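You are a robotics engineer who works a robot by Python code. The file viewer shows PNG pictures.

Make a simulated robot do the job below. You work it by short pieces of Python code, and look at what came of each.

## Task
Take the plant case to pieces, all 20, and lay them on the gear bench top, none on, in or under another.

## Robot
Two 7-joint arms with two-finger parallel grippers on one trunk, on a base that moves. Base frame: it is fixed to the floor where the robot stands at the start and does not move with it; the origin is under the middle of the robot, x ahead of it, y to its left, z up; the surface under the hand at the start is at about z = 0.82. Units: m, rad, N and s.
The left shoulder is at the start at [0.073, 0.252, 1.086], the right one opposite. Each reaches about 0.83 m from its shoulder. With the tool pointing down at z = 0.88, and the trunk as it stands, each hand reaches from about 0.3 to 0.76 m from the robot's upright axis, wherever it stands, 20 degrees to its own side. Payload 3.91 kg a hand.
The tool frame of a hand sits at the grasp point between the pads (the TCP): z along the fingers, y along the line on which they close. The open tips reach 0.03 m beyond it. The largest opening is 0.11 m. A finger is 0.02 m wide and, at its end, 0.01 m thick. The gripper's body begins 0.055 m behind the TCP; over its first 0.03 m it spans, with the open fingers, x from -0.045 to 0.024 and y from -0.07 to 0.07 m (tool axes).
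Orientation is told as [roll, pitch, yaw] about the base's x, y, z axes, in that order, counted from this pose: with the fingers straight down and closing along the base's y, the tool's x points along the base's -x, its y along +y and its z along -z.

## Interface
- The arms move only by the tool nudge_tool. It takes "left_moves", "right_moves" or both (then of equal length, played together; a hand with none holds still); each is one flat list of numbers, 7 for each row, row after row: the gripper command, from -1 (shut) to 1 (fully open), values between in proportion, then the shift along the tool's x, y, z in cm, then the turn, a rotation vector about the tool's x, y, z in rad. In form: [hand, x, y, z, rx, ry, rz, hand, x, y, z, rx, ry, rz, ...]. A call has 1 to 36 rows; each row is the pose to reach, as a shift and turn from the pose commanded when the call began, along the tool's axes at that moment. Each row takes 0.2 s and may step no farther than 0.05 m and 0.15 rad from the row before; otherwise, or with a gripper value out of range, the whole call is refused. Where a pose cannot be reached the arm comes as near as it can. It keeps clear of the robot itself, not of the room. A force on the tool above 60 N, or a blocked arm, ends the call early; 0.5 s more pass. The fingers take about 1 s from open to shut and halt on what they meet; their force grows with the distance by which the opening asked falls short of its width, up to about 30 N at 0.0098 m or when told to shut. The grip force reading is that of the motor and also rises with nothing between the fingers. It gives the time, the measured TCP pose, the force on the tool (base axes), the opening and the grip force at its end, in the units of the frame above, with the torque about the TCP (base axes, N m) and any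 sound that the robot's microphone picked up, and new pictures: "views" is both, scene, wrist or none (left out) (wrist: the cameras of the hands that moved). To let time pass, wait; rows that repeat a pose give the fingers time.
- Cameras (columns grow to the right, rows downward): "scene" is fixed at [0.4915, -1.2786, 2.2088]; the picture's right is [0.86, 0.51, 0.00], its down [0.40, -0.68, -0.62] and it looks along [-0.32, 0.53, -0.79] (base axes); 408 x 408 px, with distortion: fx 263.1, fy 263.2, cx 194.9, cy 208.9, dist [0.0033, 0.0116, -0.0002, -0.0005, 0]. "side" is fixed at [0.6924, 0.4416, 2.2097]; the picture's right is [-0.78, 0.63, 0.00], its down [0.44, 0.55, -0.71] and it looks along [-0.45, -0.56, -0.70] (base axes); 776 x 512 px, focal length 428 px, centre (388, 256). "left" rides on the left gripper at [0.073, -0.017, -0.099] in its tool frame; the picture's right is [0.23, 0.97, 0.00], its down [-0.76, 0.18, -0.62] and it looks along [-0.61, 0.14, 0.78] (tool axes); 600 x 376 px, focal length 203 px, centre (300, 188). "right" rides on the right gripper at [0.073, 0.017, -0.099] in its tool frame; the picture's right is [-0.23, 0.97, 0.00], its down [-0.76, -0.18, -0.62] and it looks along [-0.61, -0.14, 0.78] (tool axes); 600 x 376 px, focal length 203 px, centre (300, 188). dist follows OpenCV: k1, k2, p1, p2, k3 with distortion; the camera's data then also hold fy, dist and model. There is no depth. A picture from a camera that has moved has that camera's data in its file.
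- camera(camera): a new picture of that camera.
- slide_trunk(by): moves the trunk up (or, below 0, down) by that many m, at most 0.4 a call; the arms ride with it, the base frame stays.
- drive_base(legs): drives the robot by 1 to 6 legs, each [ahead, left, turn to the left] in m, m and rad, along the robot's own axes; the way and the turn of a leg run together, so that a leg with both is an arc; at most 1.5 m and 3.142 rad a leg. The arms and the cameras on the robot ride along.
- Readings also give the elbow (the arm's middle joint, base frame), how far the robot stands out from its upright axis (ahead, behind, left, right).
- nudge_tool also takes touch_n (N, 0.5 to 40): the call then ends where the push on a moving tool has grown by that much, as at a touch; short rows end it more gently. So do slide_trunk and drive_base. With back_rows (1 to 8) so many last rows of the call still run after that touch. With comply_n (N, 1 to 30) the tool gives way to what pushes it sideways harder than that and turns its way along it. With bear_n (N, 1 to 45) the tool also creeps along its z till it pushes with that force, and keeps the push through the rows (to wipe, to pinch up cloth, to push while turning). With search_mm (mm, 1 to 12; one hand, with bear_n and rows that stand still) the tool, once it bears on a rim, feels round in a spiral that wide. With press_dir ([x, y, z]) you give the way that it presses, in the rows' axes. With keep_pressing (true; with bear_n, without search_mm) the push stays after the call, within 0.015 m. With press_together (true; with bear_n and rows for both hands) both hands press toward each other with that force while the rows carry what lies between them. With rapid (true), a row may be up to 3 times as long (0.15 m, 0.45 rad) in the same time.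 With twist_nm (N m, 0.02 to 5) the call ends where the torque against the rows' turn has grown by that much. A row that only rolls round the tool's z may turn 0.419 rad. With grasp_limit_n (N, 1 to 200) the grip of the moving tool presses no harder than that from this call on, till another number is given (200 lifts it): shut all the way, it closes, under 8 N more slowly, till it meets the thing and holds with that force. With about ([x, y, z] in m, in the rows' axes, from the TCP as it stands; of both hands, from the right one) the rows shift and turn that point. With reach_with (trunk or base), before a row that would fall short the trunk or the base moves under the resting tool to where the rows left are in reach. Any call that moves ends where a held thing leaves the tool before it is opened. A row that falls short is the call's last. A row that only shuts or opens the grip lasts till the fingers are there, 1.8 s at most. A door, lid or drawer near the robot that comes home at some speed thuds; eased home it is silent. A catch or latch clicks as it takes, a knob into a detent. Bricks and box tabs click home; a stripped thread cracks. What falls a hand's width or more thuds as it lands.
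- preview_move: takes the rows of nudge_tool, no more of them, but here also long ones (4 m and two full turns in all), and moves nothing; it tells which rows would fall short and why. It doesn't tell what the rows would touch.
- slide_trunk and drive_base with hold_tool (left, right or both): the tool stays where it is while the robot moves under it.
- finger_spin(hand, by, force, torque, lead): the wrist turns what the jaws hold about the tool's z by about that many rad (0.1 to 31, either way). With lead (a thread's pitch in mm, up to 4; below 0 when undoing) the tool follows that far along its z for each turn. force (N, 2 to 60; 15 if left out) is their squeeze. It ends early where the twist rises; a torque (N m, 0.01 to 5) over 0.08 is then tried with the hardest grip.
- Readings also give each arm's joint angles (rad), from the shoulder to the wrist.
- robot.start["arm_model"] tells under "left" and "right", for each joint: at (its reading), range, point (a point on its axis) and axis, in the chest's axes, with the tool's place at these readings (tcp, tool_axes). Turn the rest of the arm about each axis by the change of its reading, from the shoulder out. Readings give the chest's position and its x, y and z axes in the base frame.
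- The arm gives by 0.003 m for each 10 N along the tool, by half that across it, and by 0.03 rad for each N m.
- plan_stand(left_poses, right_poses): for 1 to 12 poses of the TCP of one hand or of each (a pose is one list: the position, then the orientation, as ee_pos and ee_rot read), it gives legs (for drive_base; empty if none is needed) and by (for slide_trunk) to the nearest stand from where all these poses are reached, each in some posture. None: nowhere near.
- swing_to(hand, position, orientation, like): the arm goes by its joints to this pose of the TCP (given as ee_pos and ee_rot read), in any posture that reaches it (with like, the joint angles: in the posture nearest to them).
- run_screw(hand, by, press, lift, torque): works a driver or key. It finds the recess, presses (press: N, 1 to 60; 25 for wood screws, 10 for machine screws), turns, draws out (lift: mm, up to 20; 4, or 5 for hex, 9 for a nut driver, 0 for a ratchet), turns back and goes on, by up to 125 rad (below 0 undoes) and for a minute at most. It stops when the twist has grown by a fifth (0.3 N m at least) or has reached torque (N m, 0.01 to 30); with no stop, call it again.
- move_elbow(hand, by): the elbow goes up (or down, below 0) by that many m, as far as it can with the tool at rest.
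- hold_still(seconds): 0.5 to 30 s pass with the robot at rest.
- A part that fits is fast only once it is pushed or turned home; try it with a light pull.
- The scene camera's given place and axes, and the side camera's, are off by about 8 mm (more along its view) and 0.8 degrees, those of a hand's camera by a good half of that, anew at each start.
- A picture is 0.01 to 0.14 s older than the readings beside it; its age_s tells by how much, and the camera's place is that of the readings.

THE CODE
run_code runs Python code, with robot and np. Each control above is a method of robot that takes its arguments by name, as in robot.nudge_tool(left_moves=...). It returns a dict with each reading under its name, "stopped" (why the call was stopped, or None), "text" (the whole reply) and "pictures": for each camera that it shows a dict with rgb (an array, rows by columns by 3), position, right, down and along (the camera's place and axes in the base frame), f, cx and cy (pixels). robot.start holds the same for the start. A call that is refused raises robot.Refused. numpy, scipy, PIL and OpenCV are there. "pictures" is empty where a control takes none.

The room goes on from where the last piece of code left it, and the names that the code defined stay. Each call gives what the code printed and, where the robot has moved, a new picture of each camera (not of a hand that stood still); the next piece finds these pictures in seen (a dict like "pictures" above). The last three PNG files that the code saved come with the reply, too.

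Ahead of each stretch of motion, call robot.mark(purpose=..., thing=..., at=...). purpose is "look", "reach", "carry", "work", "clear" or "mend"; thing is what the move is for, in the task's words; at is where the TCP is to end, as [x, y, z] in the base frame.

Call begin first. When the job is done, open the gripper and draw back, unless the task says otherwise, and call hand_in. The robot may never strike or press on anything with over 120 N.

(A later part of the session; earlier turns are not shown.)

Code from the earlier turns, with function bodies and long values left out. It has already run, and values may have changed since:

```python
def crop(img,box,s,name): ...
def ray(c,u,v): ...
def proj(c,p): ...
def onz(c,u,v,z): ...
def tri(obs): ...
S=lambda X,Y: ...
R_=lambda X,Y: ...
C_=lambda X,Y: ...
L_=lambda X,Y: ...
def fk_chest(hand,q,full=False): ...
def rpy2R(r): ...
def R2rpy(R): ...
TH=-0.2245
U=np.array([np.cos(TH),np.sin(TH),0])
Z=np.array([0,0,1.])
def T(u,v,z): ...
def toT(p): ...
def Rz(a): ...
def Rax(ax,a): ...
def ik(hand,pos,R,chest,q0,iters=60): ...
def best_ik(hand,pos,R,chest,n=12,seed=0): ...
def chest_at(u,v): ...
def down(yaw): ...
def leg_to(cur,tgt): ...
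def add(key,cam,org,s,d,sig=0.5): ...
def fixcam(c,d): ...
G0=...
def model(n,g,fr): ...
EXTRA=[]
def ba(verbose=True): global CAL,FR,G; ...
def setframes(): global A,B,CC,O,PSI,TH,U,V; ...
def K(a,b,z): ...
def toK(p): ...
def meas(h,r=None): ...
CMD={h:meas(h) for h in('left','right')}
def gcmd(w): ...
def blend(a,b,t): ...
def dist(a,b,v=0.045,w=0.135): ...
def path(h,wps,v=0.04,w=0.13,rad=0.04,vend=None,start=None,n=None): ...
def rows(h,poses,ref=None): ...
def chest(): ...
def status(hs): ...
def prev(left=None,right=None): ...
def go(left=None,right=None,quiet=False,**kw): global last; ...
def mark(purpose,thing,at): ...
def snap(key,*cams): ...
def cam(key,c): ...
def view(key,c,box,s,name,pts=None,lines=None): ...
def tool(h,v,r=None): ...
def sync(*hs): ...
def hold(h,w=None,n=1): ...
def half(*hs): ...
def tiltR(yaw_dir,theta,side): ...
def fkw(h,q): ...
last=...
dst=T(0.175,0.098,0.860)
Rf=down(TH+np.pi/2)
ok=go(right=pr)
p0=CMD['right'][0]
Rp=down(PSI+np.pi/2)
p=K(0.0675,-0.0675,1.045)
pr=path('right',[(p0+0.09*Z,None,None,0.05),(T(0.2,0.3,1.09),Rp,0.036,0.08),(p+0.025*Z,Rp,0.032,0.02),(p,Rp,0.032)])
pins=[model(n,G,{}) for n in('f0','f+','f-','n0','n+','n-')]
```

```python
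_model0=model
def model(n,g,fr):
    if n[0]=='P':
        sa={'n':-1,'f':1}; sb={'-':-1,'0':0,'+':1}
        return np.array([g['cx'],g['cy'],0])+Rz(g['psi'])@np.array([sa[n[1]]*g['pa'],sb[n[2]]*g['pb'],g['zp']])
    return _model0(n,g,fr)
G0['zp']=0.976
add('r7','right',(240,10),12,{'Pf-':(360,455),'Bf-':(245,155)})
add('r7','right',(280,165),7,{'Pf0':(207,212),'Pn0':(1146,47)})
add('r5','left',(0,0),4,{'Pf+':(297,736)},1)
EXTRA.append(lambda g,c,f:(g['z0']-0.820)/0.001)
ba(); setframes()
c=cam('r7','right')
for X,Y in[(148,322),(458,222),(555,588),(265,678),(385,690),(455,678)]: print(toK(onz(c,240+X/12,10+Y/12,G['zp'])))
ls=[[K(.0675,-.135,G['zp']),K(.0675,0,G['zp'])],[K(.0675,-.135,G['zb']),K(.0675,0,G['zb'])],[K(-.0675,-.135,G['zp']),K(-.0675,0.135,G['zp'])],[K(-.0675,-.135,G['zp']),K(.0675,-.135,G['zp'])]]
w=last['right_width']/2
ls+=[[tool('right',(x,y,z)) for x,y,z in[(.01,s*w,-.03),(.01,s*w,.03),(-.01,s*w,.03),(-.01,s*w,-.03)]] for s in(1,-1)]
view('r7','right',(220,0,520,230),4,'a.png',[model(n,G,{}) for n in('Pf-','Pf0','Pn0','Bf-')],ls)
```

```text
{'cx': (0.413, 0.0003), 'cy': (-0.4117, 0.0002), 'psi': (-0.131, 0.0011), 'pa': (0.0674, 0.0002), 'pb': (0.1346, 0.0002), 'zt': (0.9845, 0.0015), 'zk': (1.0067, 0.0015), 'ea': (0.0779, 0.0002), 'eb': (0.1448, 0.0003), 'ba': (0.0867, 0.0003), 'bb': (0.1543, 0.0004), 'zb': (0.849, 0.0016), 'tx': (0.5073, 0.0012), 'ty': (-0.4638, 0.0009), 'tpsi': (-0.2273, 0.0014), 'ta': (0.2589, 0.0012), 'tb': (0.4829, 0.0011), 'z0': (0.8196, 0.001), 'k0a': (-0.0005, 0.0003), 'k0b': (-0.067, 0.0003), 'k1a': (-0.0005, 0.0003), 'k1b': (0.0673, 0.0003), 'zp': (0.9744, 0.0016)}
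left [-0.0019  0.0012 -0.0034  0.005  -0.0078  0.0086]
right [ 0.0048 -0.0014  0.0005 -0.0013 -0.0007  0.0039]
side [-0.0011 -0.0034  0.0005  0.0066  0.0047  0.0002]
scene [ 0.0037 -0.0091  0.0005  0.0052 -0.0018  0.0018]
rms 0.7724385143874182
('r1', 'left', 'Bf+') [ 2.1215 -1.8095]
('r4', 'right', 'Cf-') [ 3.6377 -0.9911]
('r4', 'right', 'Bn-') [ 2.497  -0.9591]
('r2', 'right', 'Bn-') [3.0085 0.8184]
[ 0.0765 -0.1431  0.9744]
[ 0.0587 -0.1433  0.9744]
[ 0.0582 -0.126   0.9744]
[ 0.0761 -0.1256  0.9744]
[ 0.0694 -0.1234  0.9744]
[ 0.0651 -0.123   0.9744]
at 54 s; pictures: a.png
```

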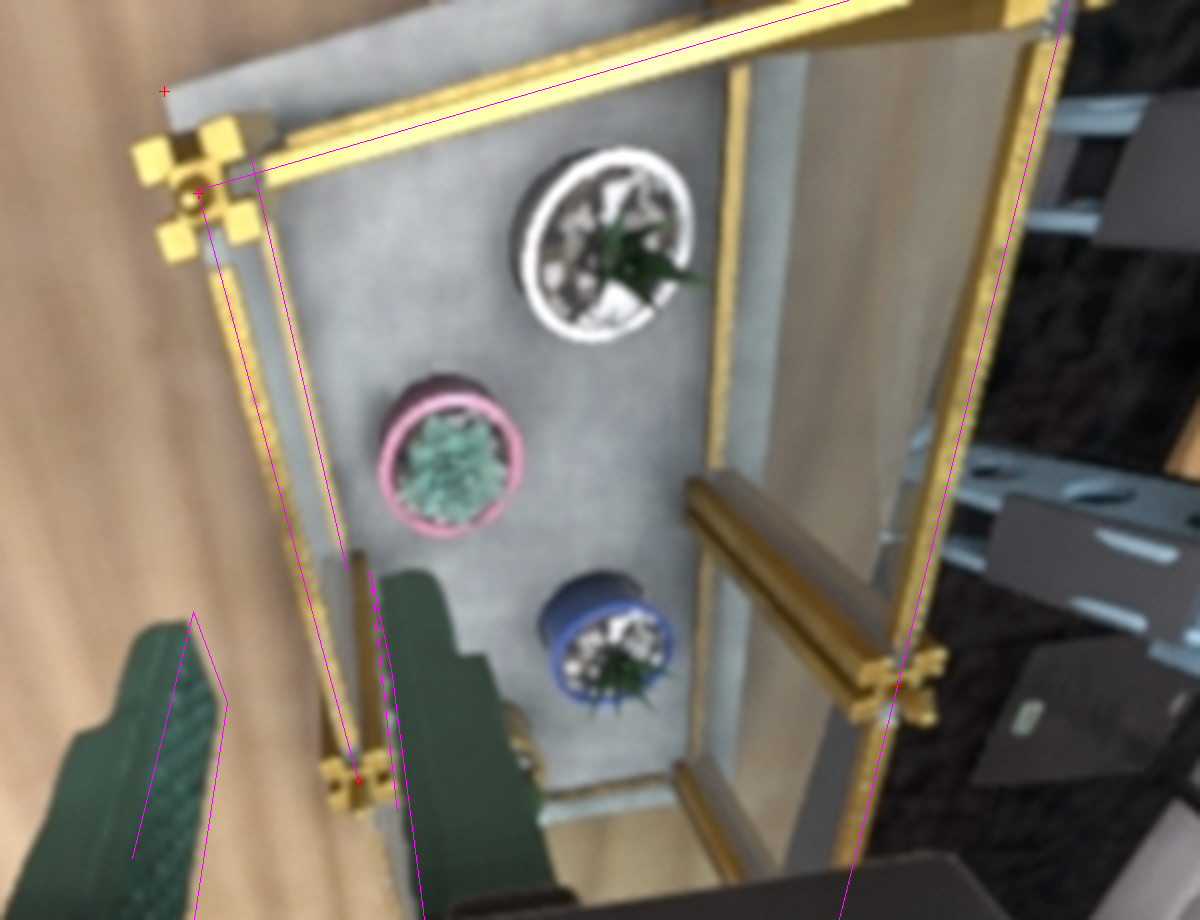

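```python
half('right')
Rp=down(PSI+np.pi/2); p=K(0.0674,-0.0673,0.982)
mark('reach','far right glass pane',p)
go(right=path('right',[(p,Rp,0.016)],v=0.025)+[(p,Rp,0.0)],grasp_limit_n=200)
print(last['right_width'])
assert 0.001<last['right_width']<0.008
mark('work','far right glass pane',p+0.15*Z)
go(right=path('right',[(p+0.03*Z,None,None)],v=0.005),touch_n=8)
snap('r8','right')
view('r8','right',(100,0,600,260),2.5,'a.png',[model(n,G,{}) for n in('Pf-','Pf0','Pn0','Bf-')])
```

```text
right T [0.229  0.4509 0.9832] K [ 0.0675 -0.0683  0.9832] err mm [-0.  -1.   1.2] rot [-0.003 -0.004  0.   ] w 0.0032 gf 29.6 F [-0.8, 0.3, 0.5] M [-0.03, 0.01, -0.01] 
  q [1.693, 0.564, -1.625, 1.679, 1.47, -1.473, -0.492] elbT [0.0818 0.1835 1.2071]
  >> right joints allow a turn about the tool's z of: [3.491, -2.443]
  t 55.4 chest [0.0288, -0.2651, 1.2423]
0.0032
right T [0.229  0.4513 1.0119] K [ 0.0675 -0.0678  1.0119] err mm [ 0.1 -0.6 -0.1] rot [-0.003  0.     0.   ] w 0.0029 gf 30.0 F [-0.6, 0.4, -0.9] M [-0.02, 0.02, -0.03] 
  q [1.744, 0.569, -1.611, 1.691, 1.517, -1.51, -0.489] elbT [0.0863 0.178  1.2225]
  >> right joints allow a turn about the tool's z of: [3.491, -2.443]
  t 57.5 chest [0.0285, -0.2651, 1.2428]
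at 57 s; pictures: scene, right, side, a.png
```

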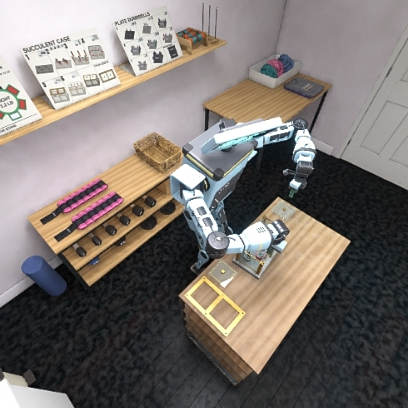

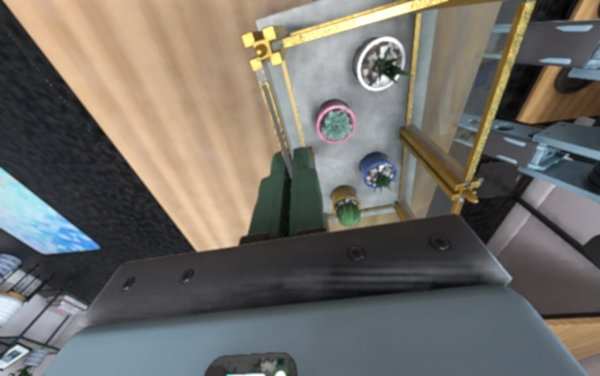

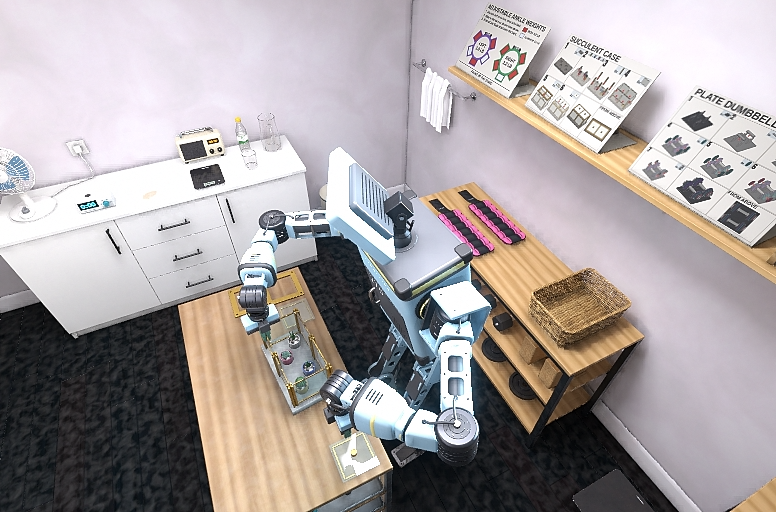

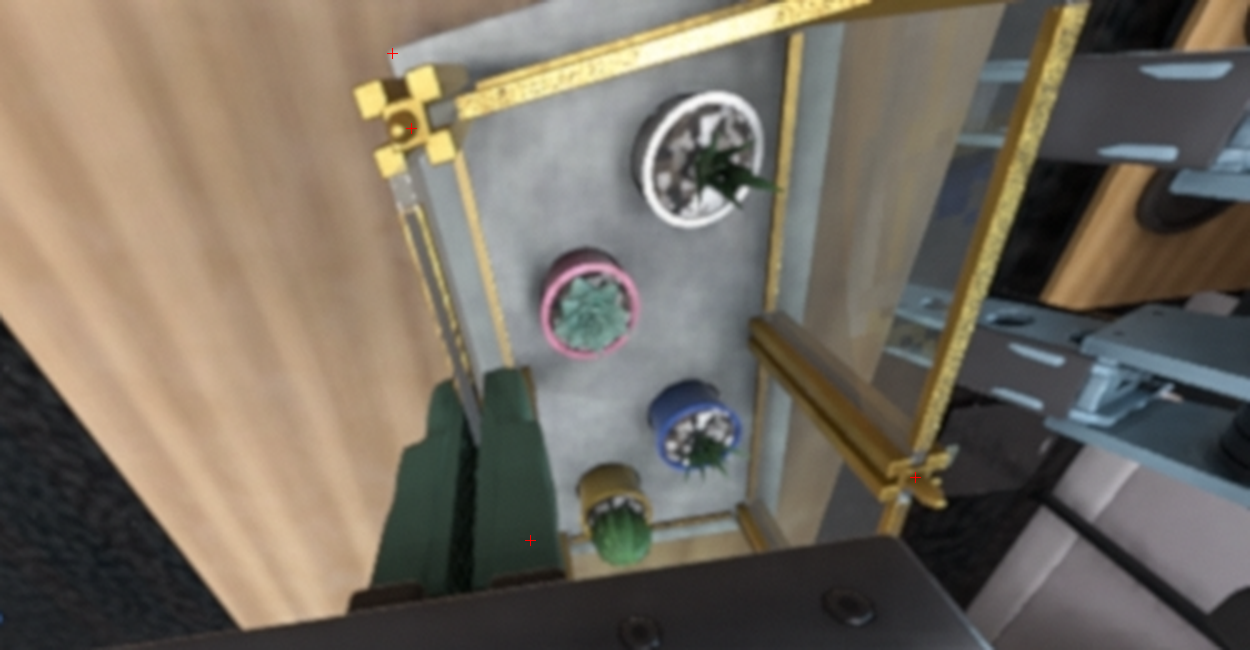

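```python
go(right=path('right',[(p+0.152*Z,None,None)],v=0.02))
snap('r9','right','left','side','scene')
def panebox(h,L=0.133,H=0.125,W=0.063): return [tool(h,v) for v in[(W,0,L),(-W,0,L),(-W,0,L-H),(W,0,L-H),(W,0,L)]]
view('r9','scene',(220,190,310,290),10,'a.png',None,[panebox('right')])
view('r9','left',(0,0,300,300),3.5,'b.png',None,[panebox('right')])
view('r9','right',(180,0,480,240),4,'c.png',[model(n,G,{}) for n in('Pf-','Pf0','Pn0','Bf-')],[panebox('right')])
```

```text
right T [0.228  0.4496 1.1349] K [ 0.0663 -0.0695  1.1349] err mm [-1.3 -2.1  0.9] rot [-0.003 -0.002  0.   ] w 0.0029 gf 29.8 F [0.0, -1.7, -0.6] M [0.01, -0.02, 0.0] 
  q [1.927, 0.562, -1.496, 1.667, 1.695, -1.705, -0.497] elbT [0.0837 0.182  1.2784]
  >> right joints allow a turn about the tool's z of: [3.491, -2.443]
  t 59.6 chest [0.0285, -0.2652, 1.2428]
at 60 s; pictures: scene, right, side, a.png, b.png, c.png
```

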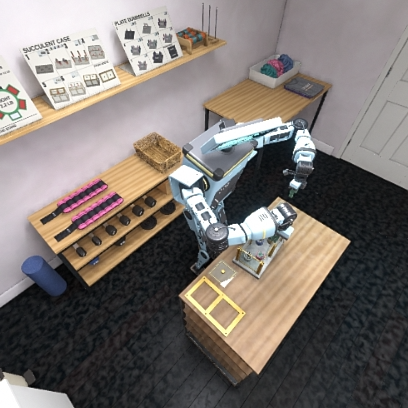

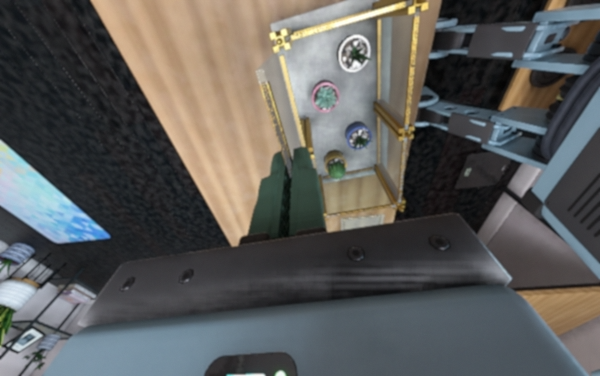

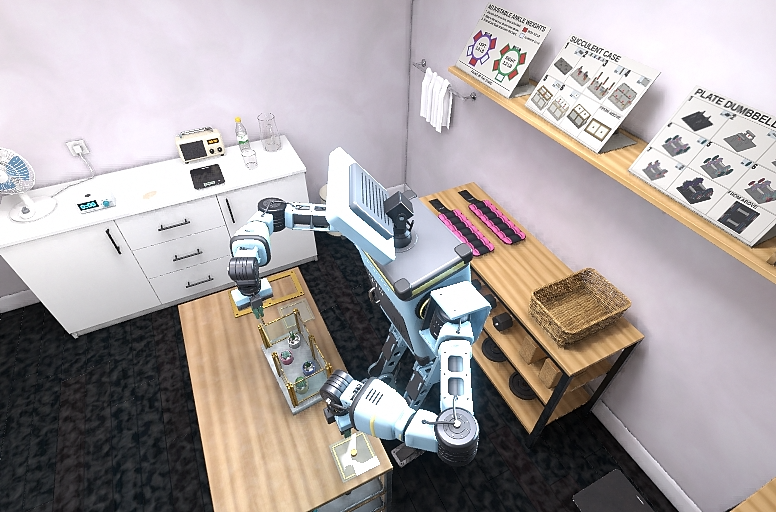

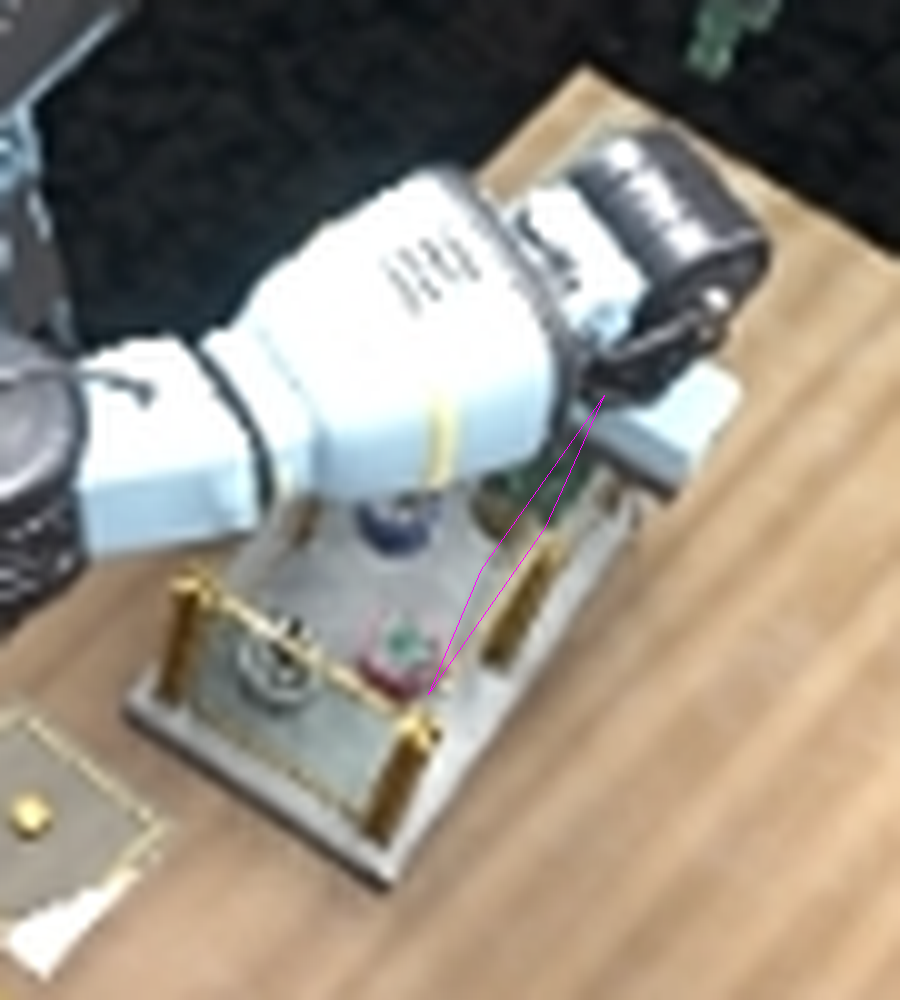

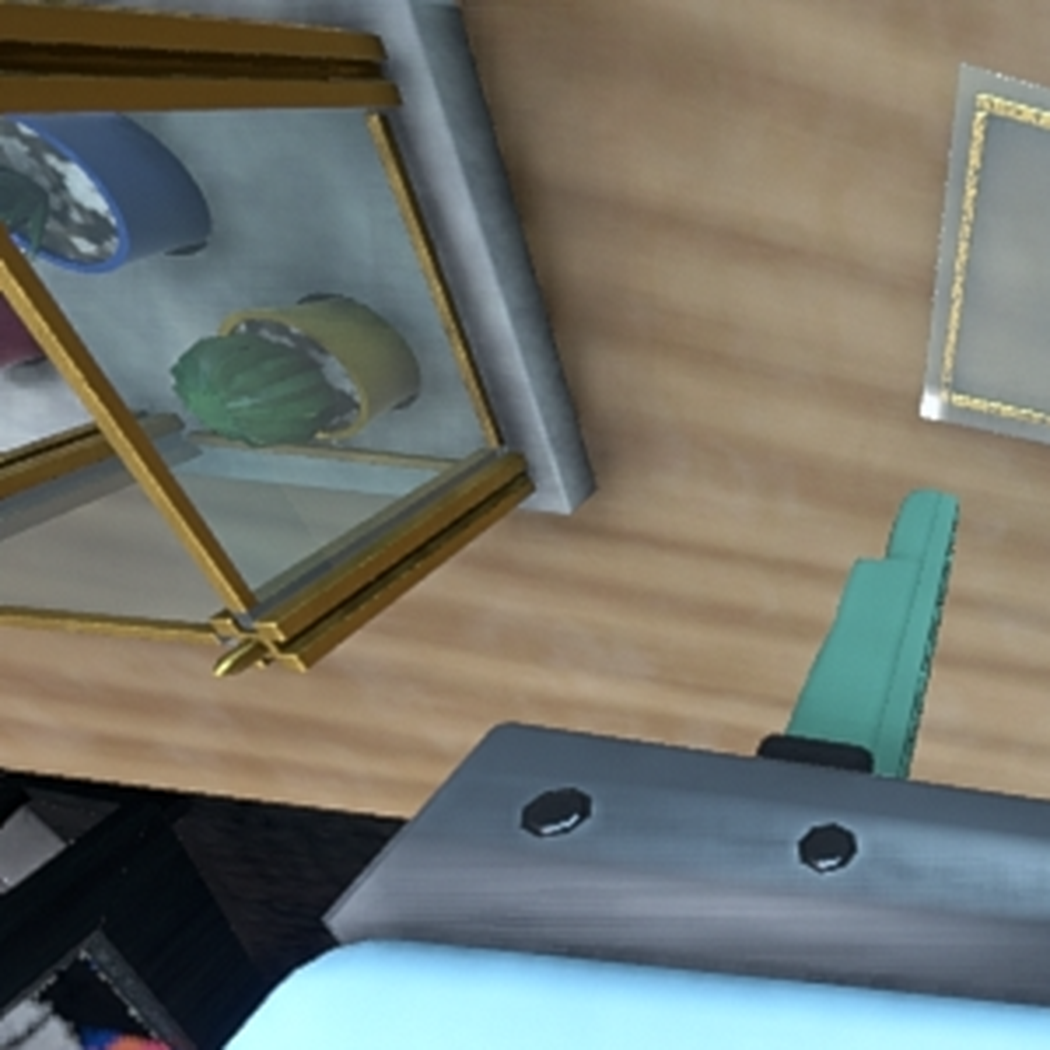

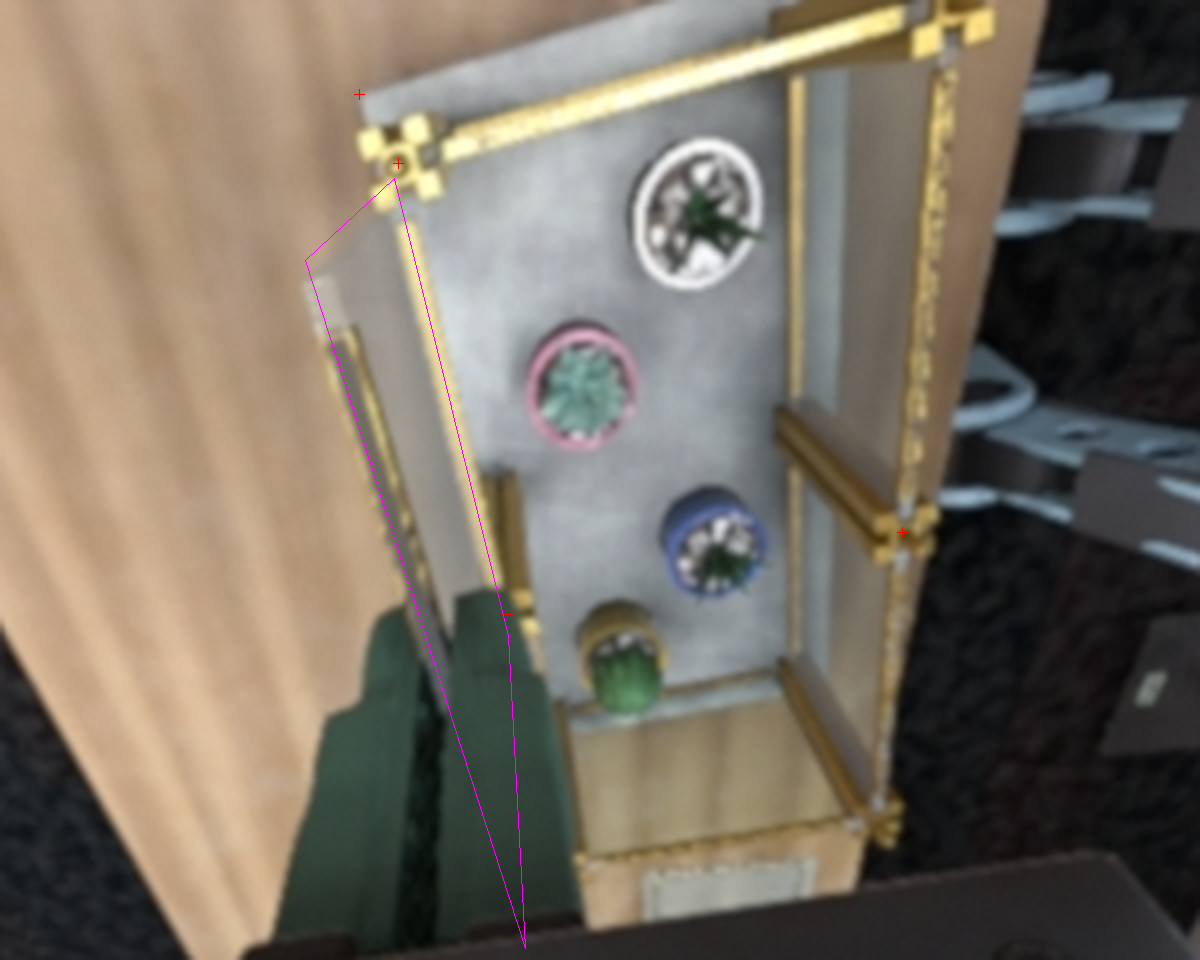

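```python
ZT=0.820; TH0=np.radians(33); HP=0.124
def pane_pose(E,yaw,side,L,th=TH0,dz=0):
    R=tiltR(yaw,th,side); return np.array([E[0],E[1],ZT+0.002*np.cos(th)+dz])-R[:,2]*L,R
def pane_release_path(h,yaw,side,L,w=0.04):
    p0,R0_=CMD[h]; d=np.array([np.cos(yaw),np.sin(yaw),0]); E=p0+R0_[:,2]*L; E[2]=ZT
    out=[(p0,R0_,0.015),(p0,R0_,0.028),(p0,R0_,w),(p0,R0_,w)]
    ph0=TH0-np.arcsin((w/2-0.002)/HP); ov=HP*np.cos(TH0-ph0)-(L-0.03)
    def tcp(tip,th):
        R=tiltR(yaw,th,side); n=Z*np.cos(th)+d*np.sin(th); return tip+n*w/2-R[:,2]*0.03,R
    th1=np.radians(45); ph1=np.arcsin((0.003+0.01*np.cos(th1)+ov*np.sin(th1))/HP); wp=[]
    for t in np.linspace(0,1,5)[1:]:
        ph=ph0+(ph1-ph0)*t; th=TH0+(th1-TH0)*t
        C=E-d*HP*np.cos(ph)+Z*HP*np.sin(ph); tip=C+ov*tiltR(yaw,th,side)[:,2]
        wp.append(tcp(tip,th)+(w,0.003,0.012))
    th2=np.radians(58); tip2=E-d*(HP+0.008)+Z*(0.003+0.01*np.cos(th2))
    wp.append(tcp(tip2,th2)+(w,0.003,0.008))
    return out+path(h,wp,w=0.08,start=(p0,R0_,w))
half('right')
Lp=0.9832-0.849
E=T(0.488,0.095,0); pp,Rl=pane_pose(E,TH,-1,Lp,dz=0.008)
pr=path('right',[(T(0.30,0.22,1.12),tiltR(TH,np.radians(55),-1),None,0.08),(pp+0.06*Z,Rl,None,0.04),(pp,Rl,None)],v=0.036)
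print(len(pr),prev(None,pr))
mark('carry','far right glass pane',pp-0.008*Z)
ok=go(right=pr)
if ok: go(right=path('right',[(pp-0.016*Z,None,None)],v=0.003),touch_n=2.5)
snap('r10','right','scene','side')
print('edge',toT(tool('right',(0,0,Lp))))
rel=pane_release_path('right',TH,-1,Lp); print(len(rel),prev(None,rel))
for q in rel: print(toT(q[0]),np.degrees(np.arcsin(-q[1][2,2])).round(1),q[2])
view('r10','scene',(180,240,290,380),7,'a.png',None,[panebox('right')])
```

```text
17 every row is in reach
right T [0.3733 0.0954 0.902 ] K [ 0.1769 -0.436   0.902 ] err mm [-2.   0.9 -0.8] rot [-0.003  0.005 -0.001] w 0.0029 gf 30.3 F [-0.7, 0.7, -1.1] M [-0.01, 0.03, -0.04] 
  q [1.227, 1.107, -1.466, 1.333, 0.367, -0.293, -0.377] elbT [-0.0562  0.0443  1.1461]
  >> right joints allow a turn about the tool's z of: [6.283, -4.014]
  t 63.4 chest [0.0283, -0.265, 1.2402]
right T [0.3762 0.0958 0.8944] K [ 0.1799 -0.4359  0.8944] err mm [0. 0. 0.] rot [0. 0. 0.] w 0.0029 gf 29.9 F [-0.2, -0.5, 0.9] M [-0.1, -0.08, 0.04] 
  q [1.187, 1.087, -1.428, 1.306, 0.321, -0.276, -0.351] elbT [-0.054   0.0474  1.1356]
  >> right joints allow a turn about the tool's z of: [6.283, -4.014]
  >> stopped in row 6 (right hand): the force on the tool changed by as much as was asked; the commanded pose now lies on the row's line, as far along as the tool got
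  t 65.1 chest [0.0283, -0.2649, 1.2401]
edge [0.4892 0.0957 0.8219]
12 every row is in reach
[0.3762 0.0958 0.8944] 32.7 0.015
[0.3762 0.0958 0.8944] 32.7 0.028
[0.3762 0.0958 0.8944] 32.7 0.04
[0.3762 0.0958 0.8944] 32.7 0.04
[0.3761 0.0957 0.8916] 34.1 0.04
[0.3751 0.0957 0.883 ] 38.0 0.04
[0.3738 0.0957 0.8726] 42.2 0.04
[0.3716 0.0957 0.8655] 46.4 0.04
[0.3668 0.0957 0.865 ] 50.6 0.04
[0.3622 0.0957 0.8646] 54.6 0.04
[0.3592 0.0957 0.8644] 57.2 0.04
[0.3582 0.0957 0.8643] 58.0 0.04
at 65 s; pictures: scene, right, side, a.png
```

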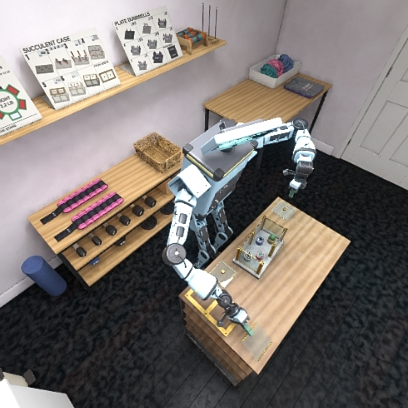

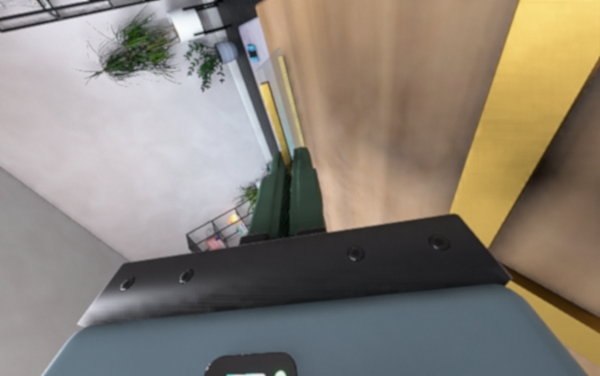

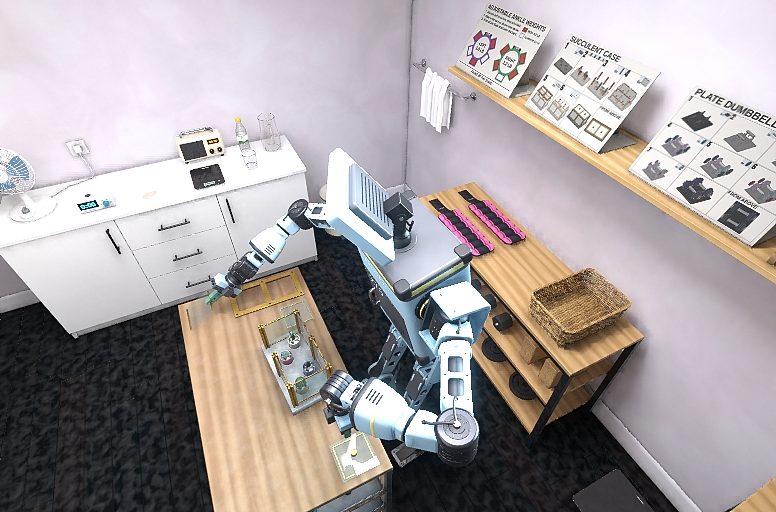

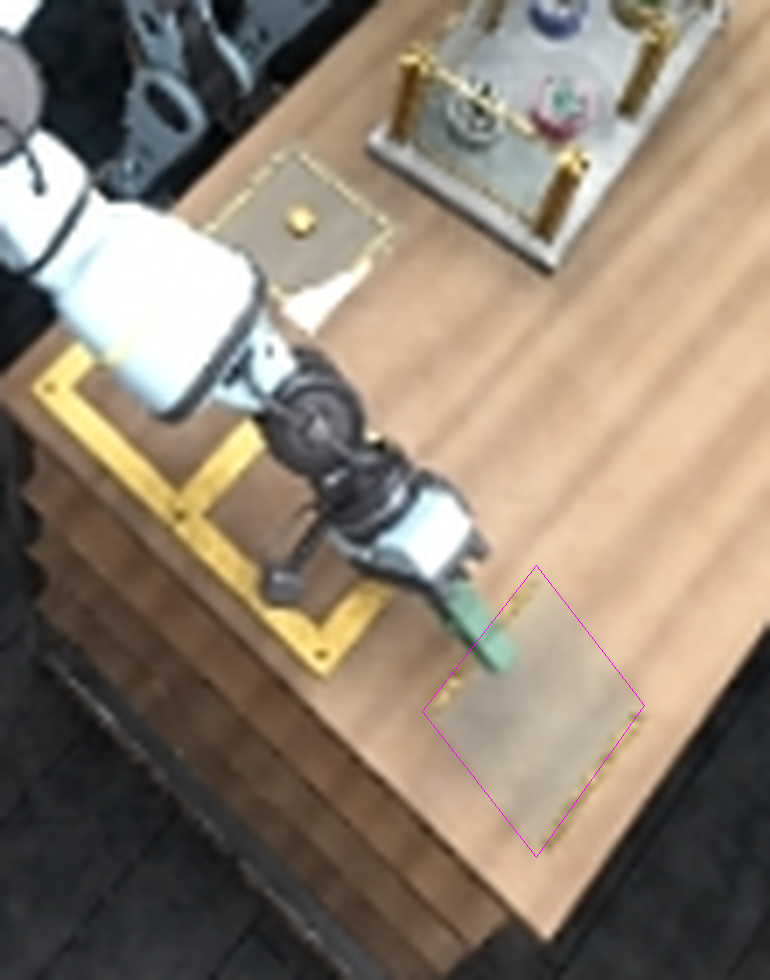

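```python
mark('carry','far right glass pane',rel[-1][0])
go(right=rel)
snap('r11','right','scene','side')
def flatbox(u,v,du=0.062,dv=0.063,z=0.824): return [T(u+a*du,v+b*dv,z) for a,b in[(1,1),(1,-1),(-1,-1),(-1,1),(1,1)]]
view('r11','scene',(180,260,290,380),7,'a.png',None,[flatbox(0.427,0.0957)])
view('r11','right',(150,0,500,260),3.4,'b.png',None,[flatbox(0.427,0.0957)])
```

```text
right T [0.3558 0.0945 0.8651] K [ 0.1594 -0.4352  0.8651] err mm [-2.6 -0.6  0.8] rot [0.002 0.002 0.002] w 0.0402 gf 0.1 F [0.4, 0.1, -0.3] M [0.02, 0.02, 0.01] 
  q [1.635, 0.984, -2.028, 1.18, 1.461, -0.457, -1.143] elbT [-0.0053  0.0661  1.1897]
  >> right joints allow a turn about the tool's z of: [4.189, -1.745]
  t 68.6 chest [0.0283, -0.2649, 1.2402]
at 69 s; pictures: scene, right, side, a.png, b.png
```

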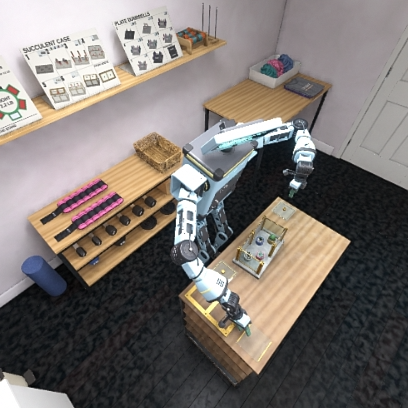

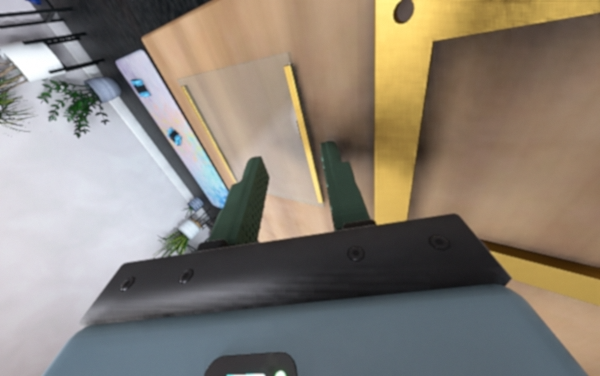

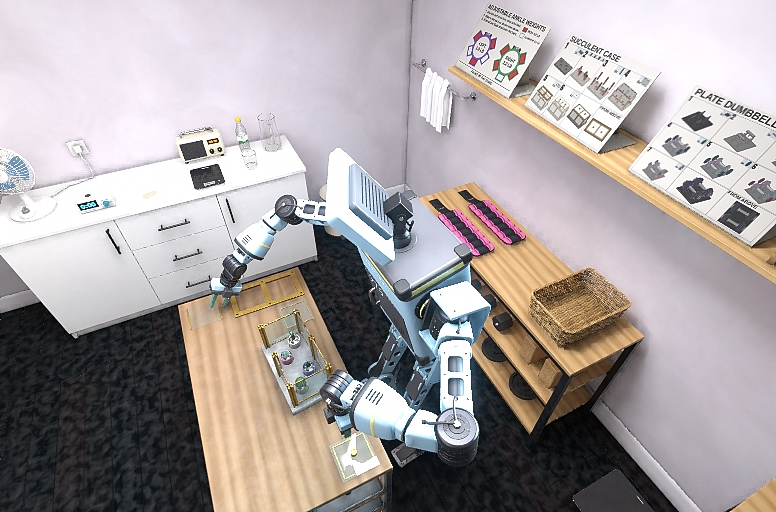

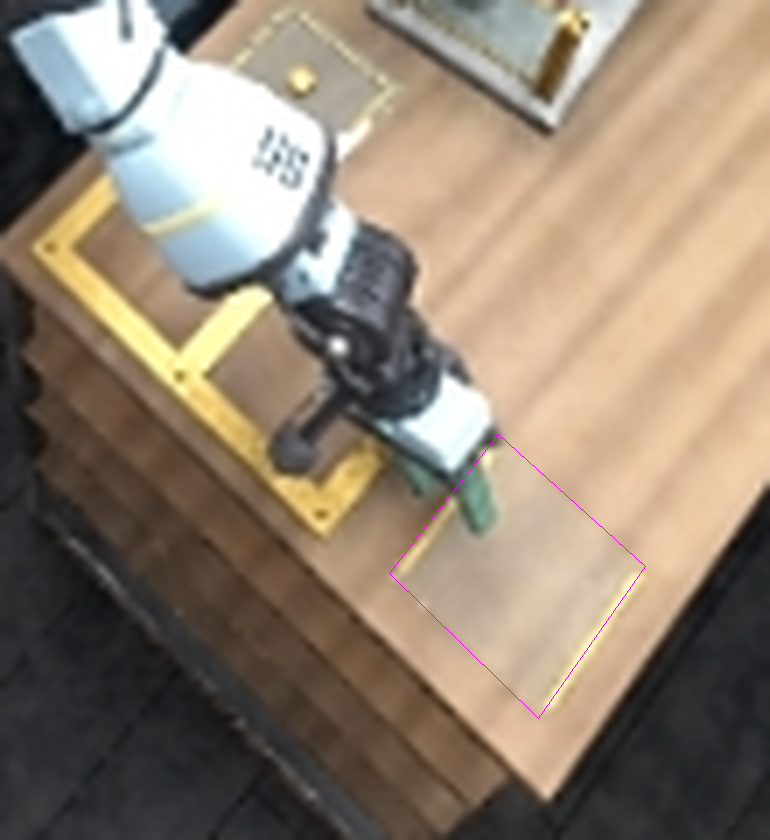

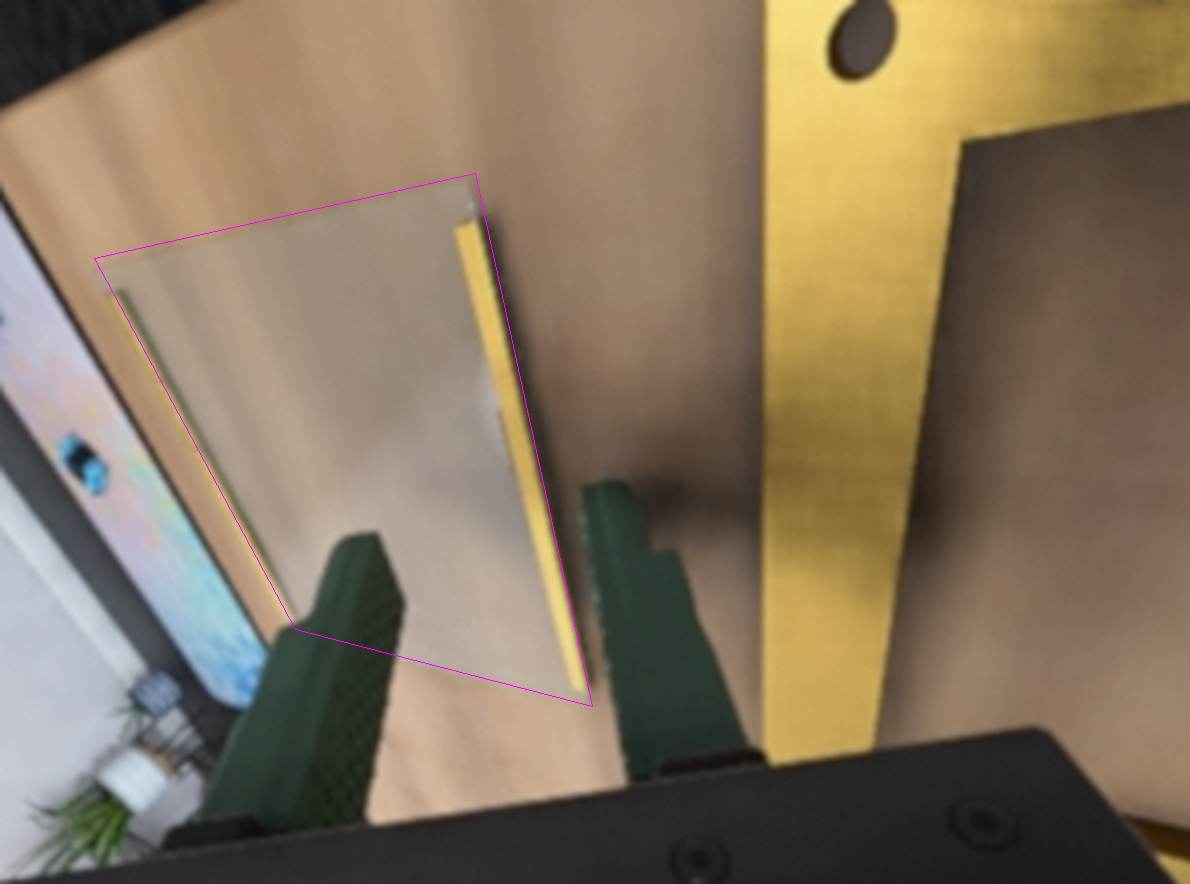

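```python
def check(h,ps):
    t=prev(**{h:ps})
    assert t=='every row is in reach',t
def pane_get(h,name,a,b,R,via):
    half(h); p=K(a,b,0.982)
    ps=path(h,via+[(p+0.075*Z,R,0.024,0.035),(p,R,0.018,0,0.025)]); check(h,ps)
    mark('reach',name,p)
    assert go(**{h:ps+[(p,R,0.0)]},grasp_limit_n=200)
    assert 0.001<last[h+'_width']<0.007 and np.linalg.norm(last[h+'_ft_force'])<8
    return meas(h)[0][2]-0.849
def pane_put(h,name,L,E,yaw,side,via):
    p=CMD[h][0]; pp,Rl=pane_pose(E,yaw,side,L,dz=0.007)
    ps=path(h,[(p+0.168*Z,None,None,0.02,0.022)]+via+[(pp+0.06*Z,Rl,None,0.04),(pp,Rl,None)],v=0.036); check(h,ps)
    mark('carry',name,pp-0.007*Z)
    assert go(**{h:ps})
    go(**{h:path(h,[(pp-0.015*Z,None,None)],v=0.003)},touch_n=2.5)
    e=tool(h,(0,0,L)); print('edge',toT(e))
    assert last['stopped'] and abs(e[2]-0.8217)<0.005
    rel=pane_release_path(h,yaw,side,L); check(h,rel)
    assert go(**{h:rel})
p0=CMD['right'][0]; Rp=down(PSI+np.pi/2)
L=pane_get('right','near right glass pane',-0.0674,-0.0673,Rp,[(p0+0.09*Z-0.02*U,None,None,0.05),(T(0.17,0.28,1.08),Rp,0.03,0.08)])
pane_put('right','near right glass pane',L,T(0.488,0.258,0),TH,-1,[(T(0.25,0.28,1.13),tiltR(TH,np.radians(55),-1),None,0.08)])
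snap('r12','right','scene')
view('r12','scene',(200,220,320,380),6,'a.png',None,[flatbox(0.427,0.0957),flatbox(0.427,0.258)])
```

```text
right T [0.096  0.4407 0.9818] K [-0.0659 -0.0656  0.9818] err mm [ 1.7  1.4 -0.2] rot [ 0.003  0.005 -0.003] w 0.0031 gf 30.1 F [-1.9, 0.2, -0.5] M [-0.03, 0.04, 0.08] 
  q [1.998, 0.653, -2.019, 2.196, 1.517, -1.213, -0.094] elbT [0.0681 0.1523 1.2828]
  >> right joints allow a turn about the tool's z of: [3.142, -2.793]
  t 73.2 chest [0.0279, -0.265, 1.2403]
right T [0.3755 0.2582 0.8995] K [ 0.1948 -0.2742  0.8995] err mm [-1.   0.4 -1.5] rot [ 0.001  0.006 -0.006] w 0.0031 gf 29.9 F [-1.4, 0.6, -0.9] M [0.0, 0.04, -0.02] 
  q [1.55, 0.876, -1.939, 1.553, 0.094, -0.682, 0.19] elbT [0.0195 0.0933 1.1729]
  >> right joints allow a turn about the tool's z of: [5.061, -3.665]
  t 78.2 chest [0.0271, -0.2654, 1.2423]
right T [0.3763 0.2594 0.8931] K [ 0.1956 -0.2731  0.8931] err mm [0. 0. 0.] rot [0. 0. 0.] w 0.0031 gf 30.3 F [0.4, 0.1, -0.1] M [-0.01, -0.03, 0.02] 
  q [1.527, 0.867, -1.927, 1.536, 0.066, -0.677, 0.206] elbT [0.0185 0.094  1.165 ]
  >> right joints allow a turn about the tool's z of: [5.061, -3.665]
  >> stopped in row 5 (right hand): the force on the tool changed by as much as was asked; the commanded pose now lies on the row's line, as far along as the tool got
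  t 79.8 chest [0.027, -0.2653, 1.2423]
edge [0.4876 0.2588 0.8207]
right T [0.3561 0.2573 0.8658] K [ 0.1754 -0.2732  0.8658] err mm [-0.8 -1.3  1.5] rot [-0.001  0.004  0.   ] w 0.0402 gf 0.0 F [0.2, 0.3, 0.0] M [0.0, 0.0, 0.0] 
  q [1.747, 0.761, -2.176, 1.421, 0.984, -0.592, -0.386] elbT [0.0486 0.1193 1.2073]
  >> right joints allow a turn about the tool's z of: [5.061, -2.793]
  t 83.0 chest [0.027, -0.2653, 1.2422]
at 83 s; pictures: scene, right, side, a.png
```

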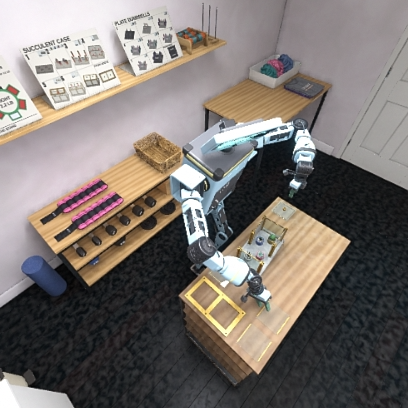

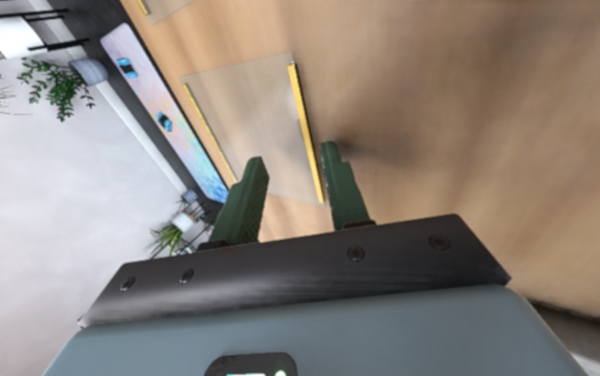

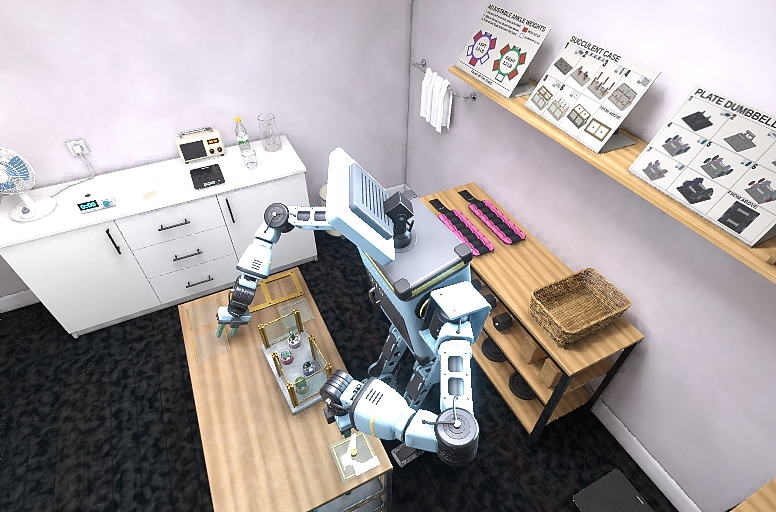

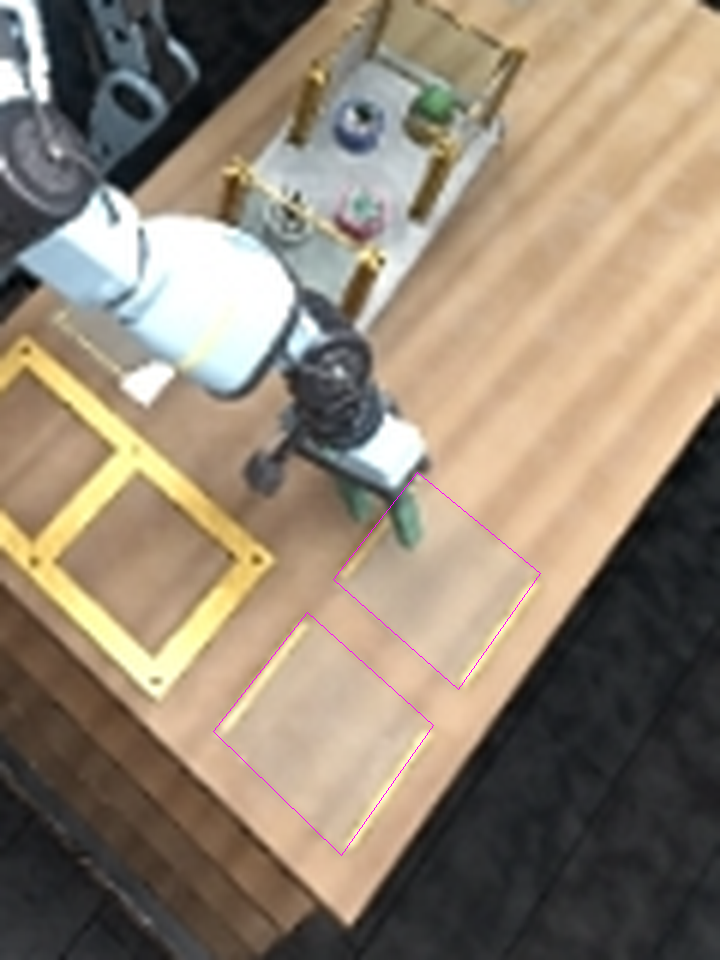

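```python
def boxpts(x0,x1,y0,y1,z0,z1,s=0.008):
    g=[np.linspace(a,b,max(2,int(np.ceil((b-a)/s))+1)) for a,b in((x0,x1),(y0,y1),(z0,z1))]
    P_=np.array(np.meshgrid(*g,indexing='ij')).reshape(3,-1).T
    m=(np.isclose(P_[:,0],x0)|np.isclose(P_[:,0],x1)|np.isclose(P_[:,1],y0)|np.isclose(P_[:,1],y1)|np.isclose(P_[:,2],z0)|np.isclose(P_[:,2],z1))
    return P_[m]
_rg=np.random.default_rng(0); _sp=_rg.normal(size=(500,3)); _sp/=np.linalg.norm(_sp,axis=1)[:,None]
def handparts(h,w):
    cy=-0.017 if h=='left' else 0.017; w=w/2
    f=np.vstack([boxpts(-.01,.01,w,w+.01,.008,.03,.005),boxpts(-.01,.01,w,w+.02,-.055,.008)]); f=np.vstack([f,f*[1,-1,1]])
    return {'finger':f,'body':boxpts(-.045,.028,-.07,.07,-.11,-.055),'cam':boxpts(.04,.105,cy-.022,cy+.022,-.135,-.088),'wrist':np.vstack([_sp*0.055+[0,0,-.14],_sp*0.065+[0,0,-.19]])}
OB={}
def obox(name,c,yaw,hx,hy,z0,z1): OB[name]=(np.array([c[0],c[1],(z0+z1)/2]),Rz(yaw),np.array([hx,hy,(z1-z0)/2]))
def sdf(P_,o):
    q=np.abs((P_-o[0])@o[1])-o[2]; return np.linalg.norm(np.maximum(q,0),axis=1)+np.minimum(q.max(1),0)
obox('table',T(.259,.483,0),TH,.259,.483,0.3,ZT); obox('base',K(0,0,0),PSI,.087,.155,ZT,.849)
for na,a in(('n',-.0674),('f',.0674)):
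    for nb,b in(('-',-.1346),('0',0),('+',.1346)): obox('post'+na+nb,K(a,b,0),PSI,.009,.009,.849,.988)
obox('paneN+',K(-.0674,.0673,0),PSI,.002,.06,.849,.974); obox('paneF+',K(.0674,.0673,0),PSI,.002,.06,.849,.974); obox('paneE+',K(0,.1346,0),PSI,.06,.002,.849,.974)
obox('frame',T(.175,.097,0),TH,.146,.079,ZT,.831)
for n,u,v in(('lidR',.088,.261),('lidL',.096,.884)): obox(n,T(u,v,0),TH,.06,.06,ZT,.83); obox(n+'k',T(u,v,0),TH,.011,.011,ZT,.853)
obox('p1',T(.427,.096,0),TH,.063,.063,ZT,.825); obox('p2',T(.427,.258,0),TH,.063,.063,ZT,.825)
def clear(h,ps,held=None,skip=(),thr=0.02,w=None):
    res={}
    for i,(p,R,wd) in enumerate(ps):
        parts=handparts(h,wd if w is None else w)
        if held is not None: parts['held']=held
        for pn,pts in parts.items():
            W=pts@R.T+p
            for on,o in OB.items():
                if on in skip: continue
                d=sdf(W,o).min()
                if d<thr and d<res.get((pn,on),(9,))[0]: res[pn,on]=(round(float(d),3),i)
    return res
def panepts(L): return boxpts(-.063,.063,-.002,.002,L-HP,L)
def simput(h,p,R,L,E,yaw,side,via):
    pp,Rl=pane_pose(E,yaw,side,L,dz=0.007)
    ps=path(h,[(p+0.168*Z,None,None,0.02,0.022)]+via+[(pp+0.06*Z,Rl,None,0.04),(pp,Rl,None)],v=0.036,start=(p,R,0.004))
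    k=next(i for i,q in enumerate(ps) if q[0][2]>p[2]+0.14)
    print(len(ps),'carry',clear(h,ps[k:],panepts(L)))
    sv=CMD[h]; CMD[h]=(pp-0.007*Z,Rl); rel=pane_release_path(h,yaw,side,L); CMD[h]=sv
    print('release',clear(h,rel))
    print(prev(**{h:path(h,[(p+0.1*Z,R,None)])[-1:]+ps+rel}))
Re=down(PSI); via=[(T(0.20,0.27,1.13),tiltR(TH-0.45,np.radians(60),-1),None,0.08)]
simput('right',K(0,-.1346,.982),Re,0.133,T(.335,.264,0),TH,-1,via)
p0=CMD['right'][0]; vin=[(p0+0.09*Z-0.01*U,None,None,0.05),(T(0.24,0.30,1.08),down(PSI+0.5),0.03,0.08)]
print(clear('right',path('right',vin+[(K(0,-.1346,1.057),Re,0.024,0.035),(K(0,-.1346,.982),Re,0.018)])))
```

```text
25 carry {('held', 'postn-'): (0.015, 0), ('held', 'postf-'): (0.016, 0), ('held', 'table'): (0.007, 17)}
release {('finger', 'table'): (0.003, 11)}
every row is in reach
{('finger', 'table'): (0.016, 0), ('finger', 'p2'): (0.019, 0)}
at 83 s; pictures: scene, side
```

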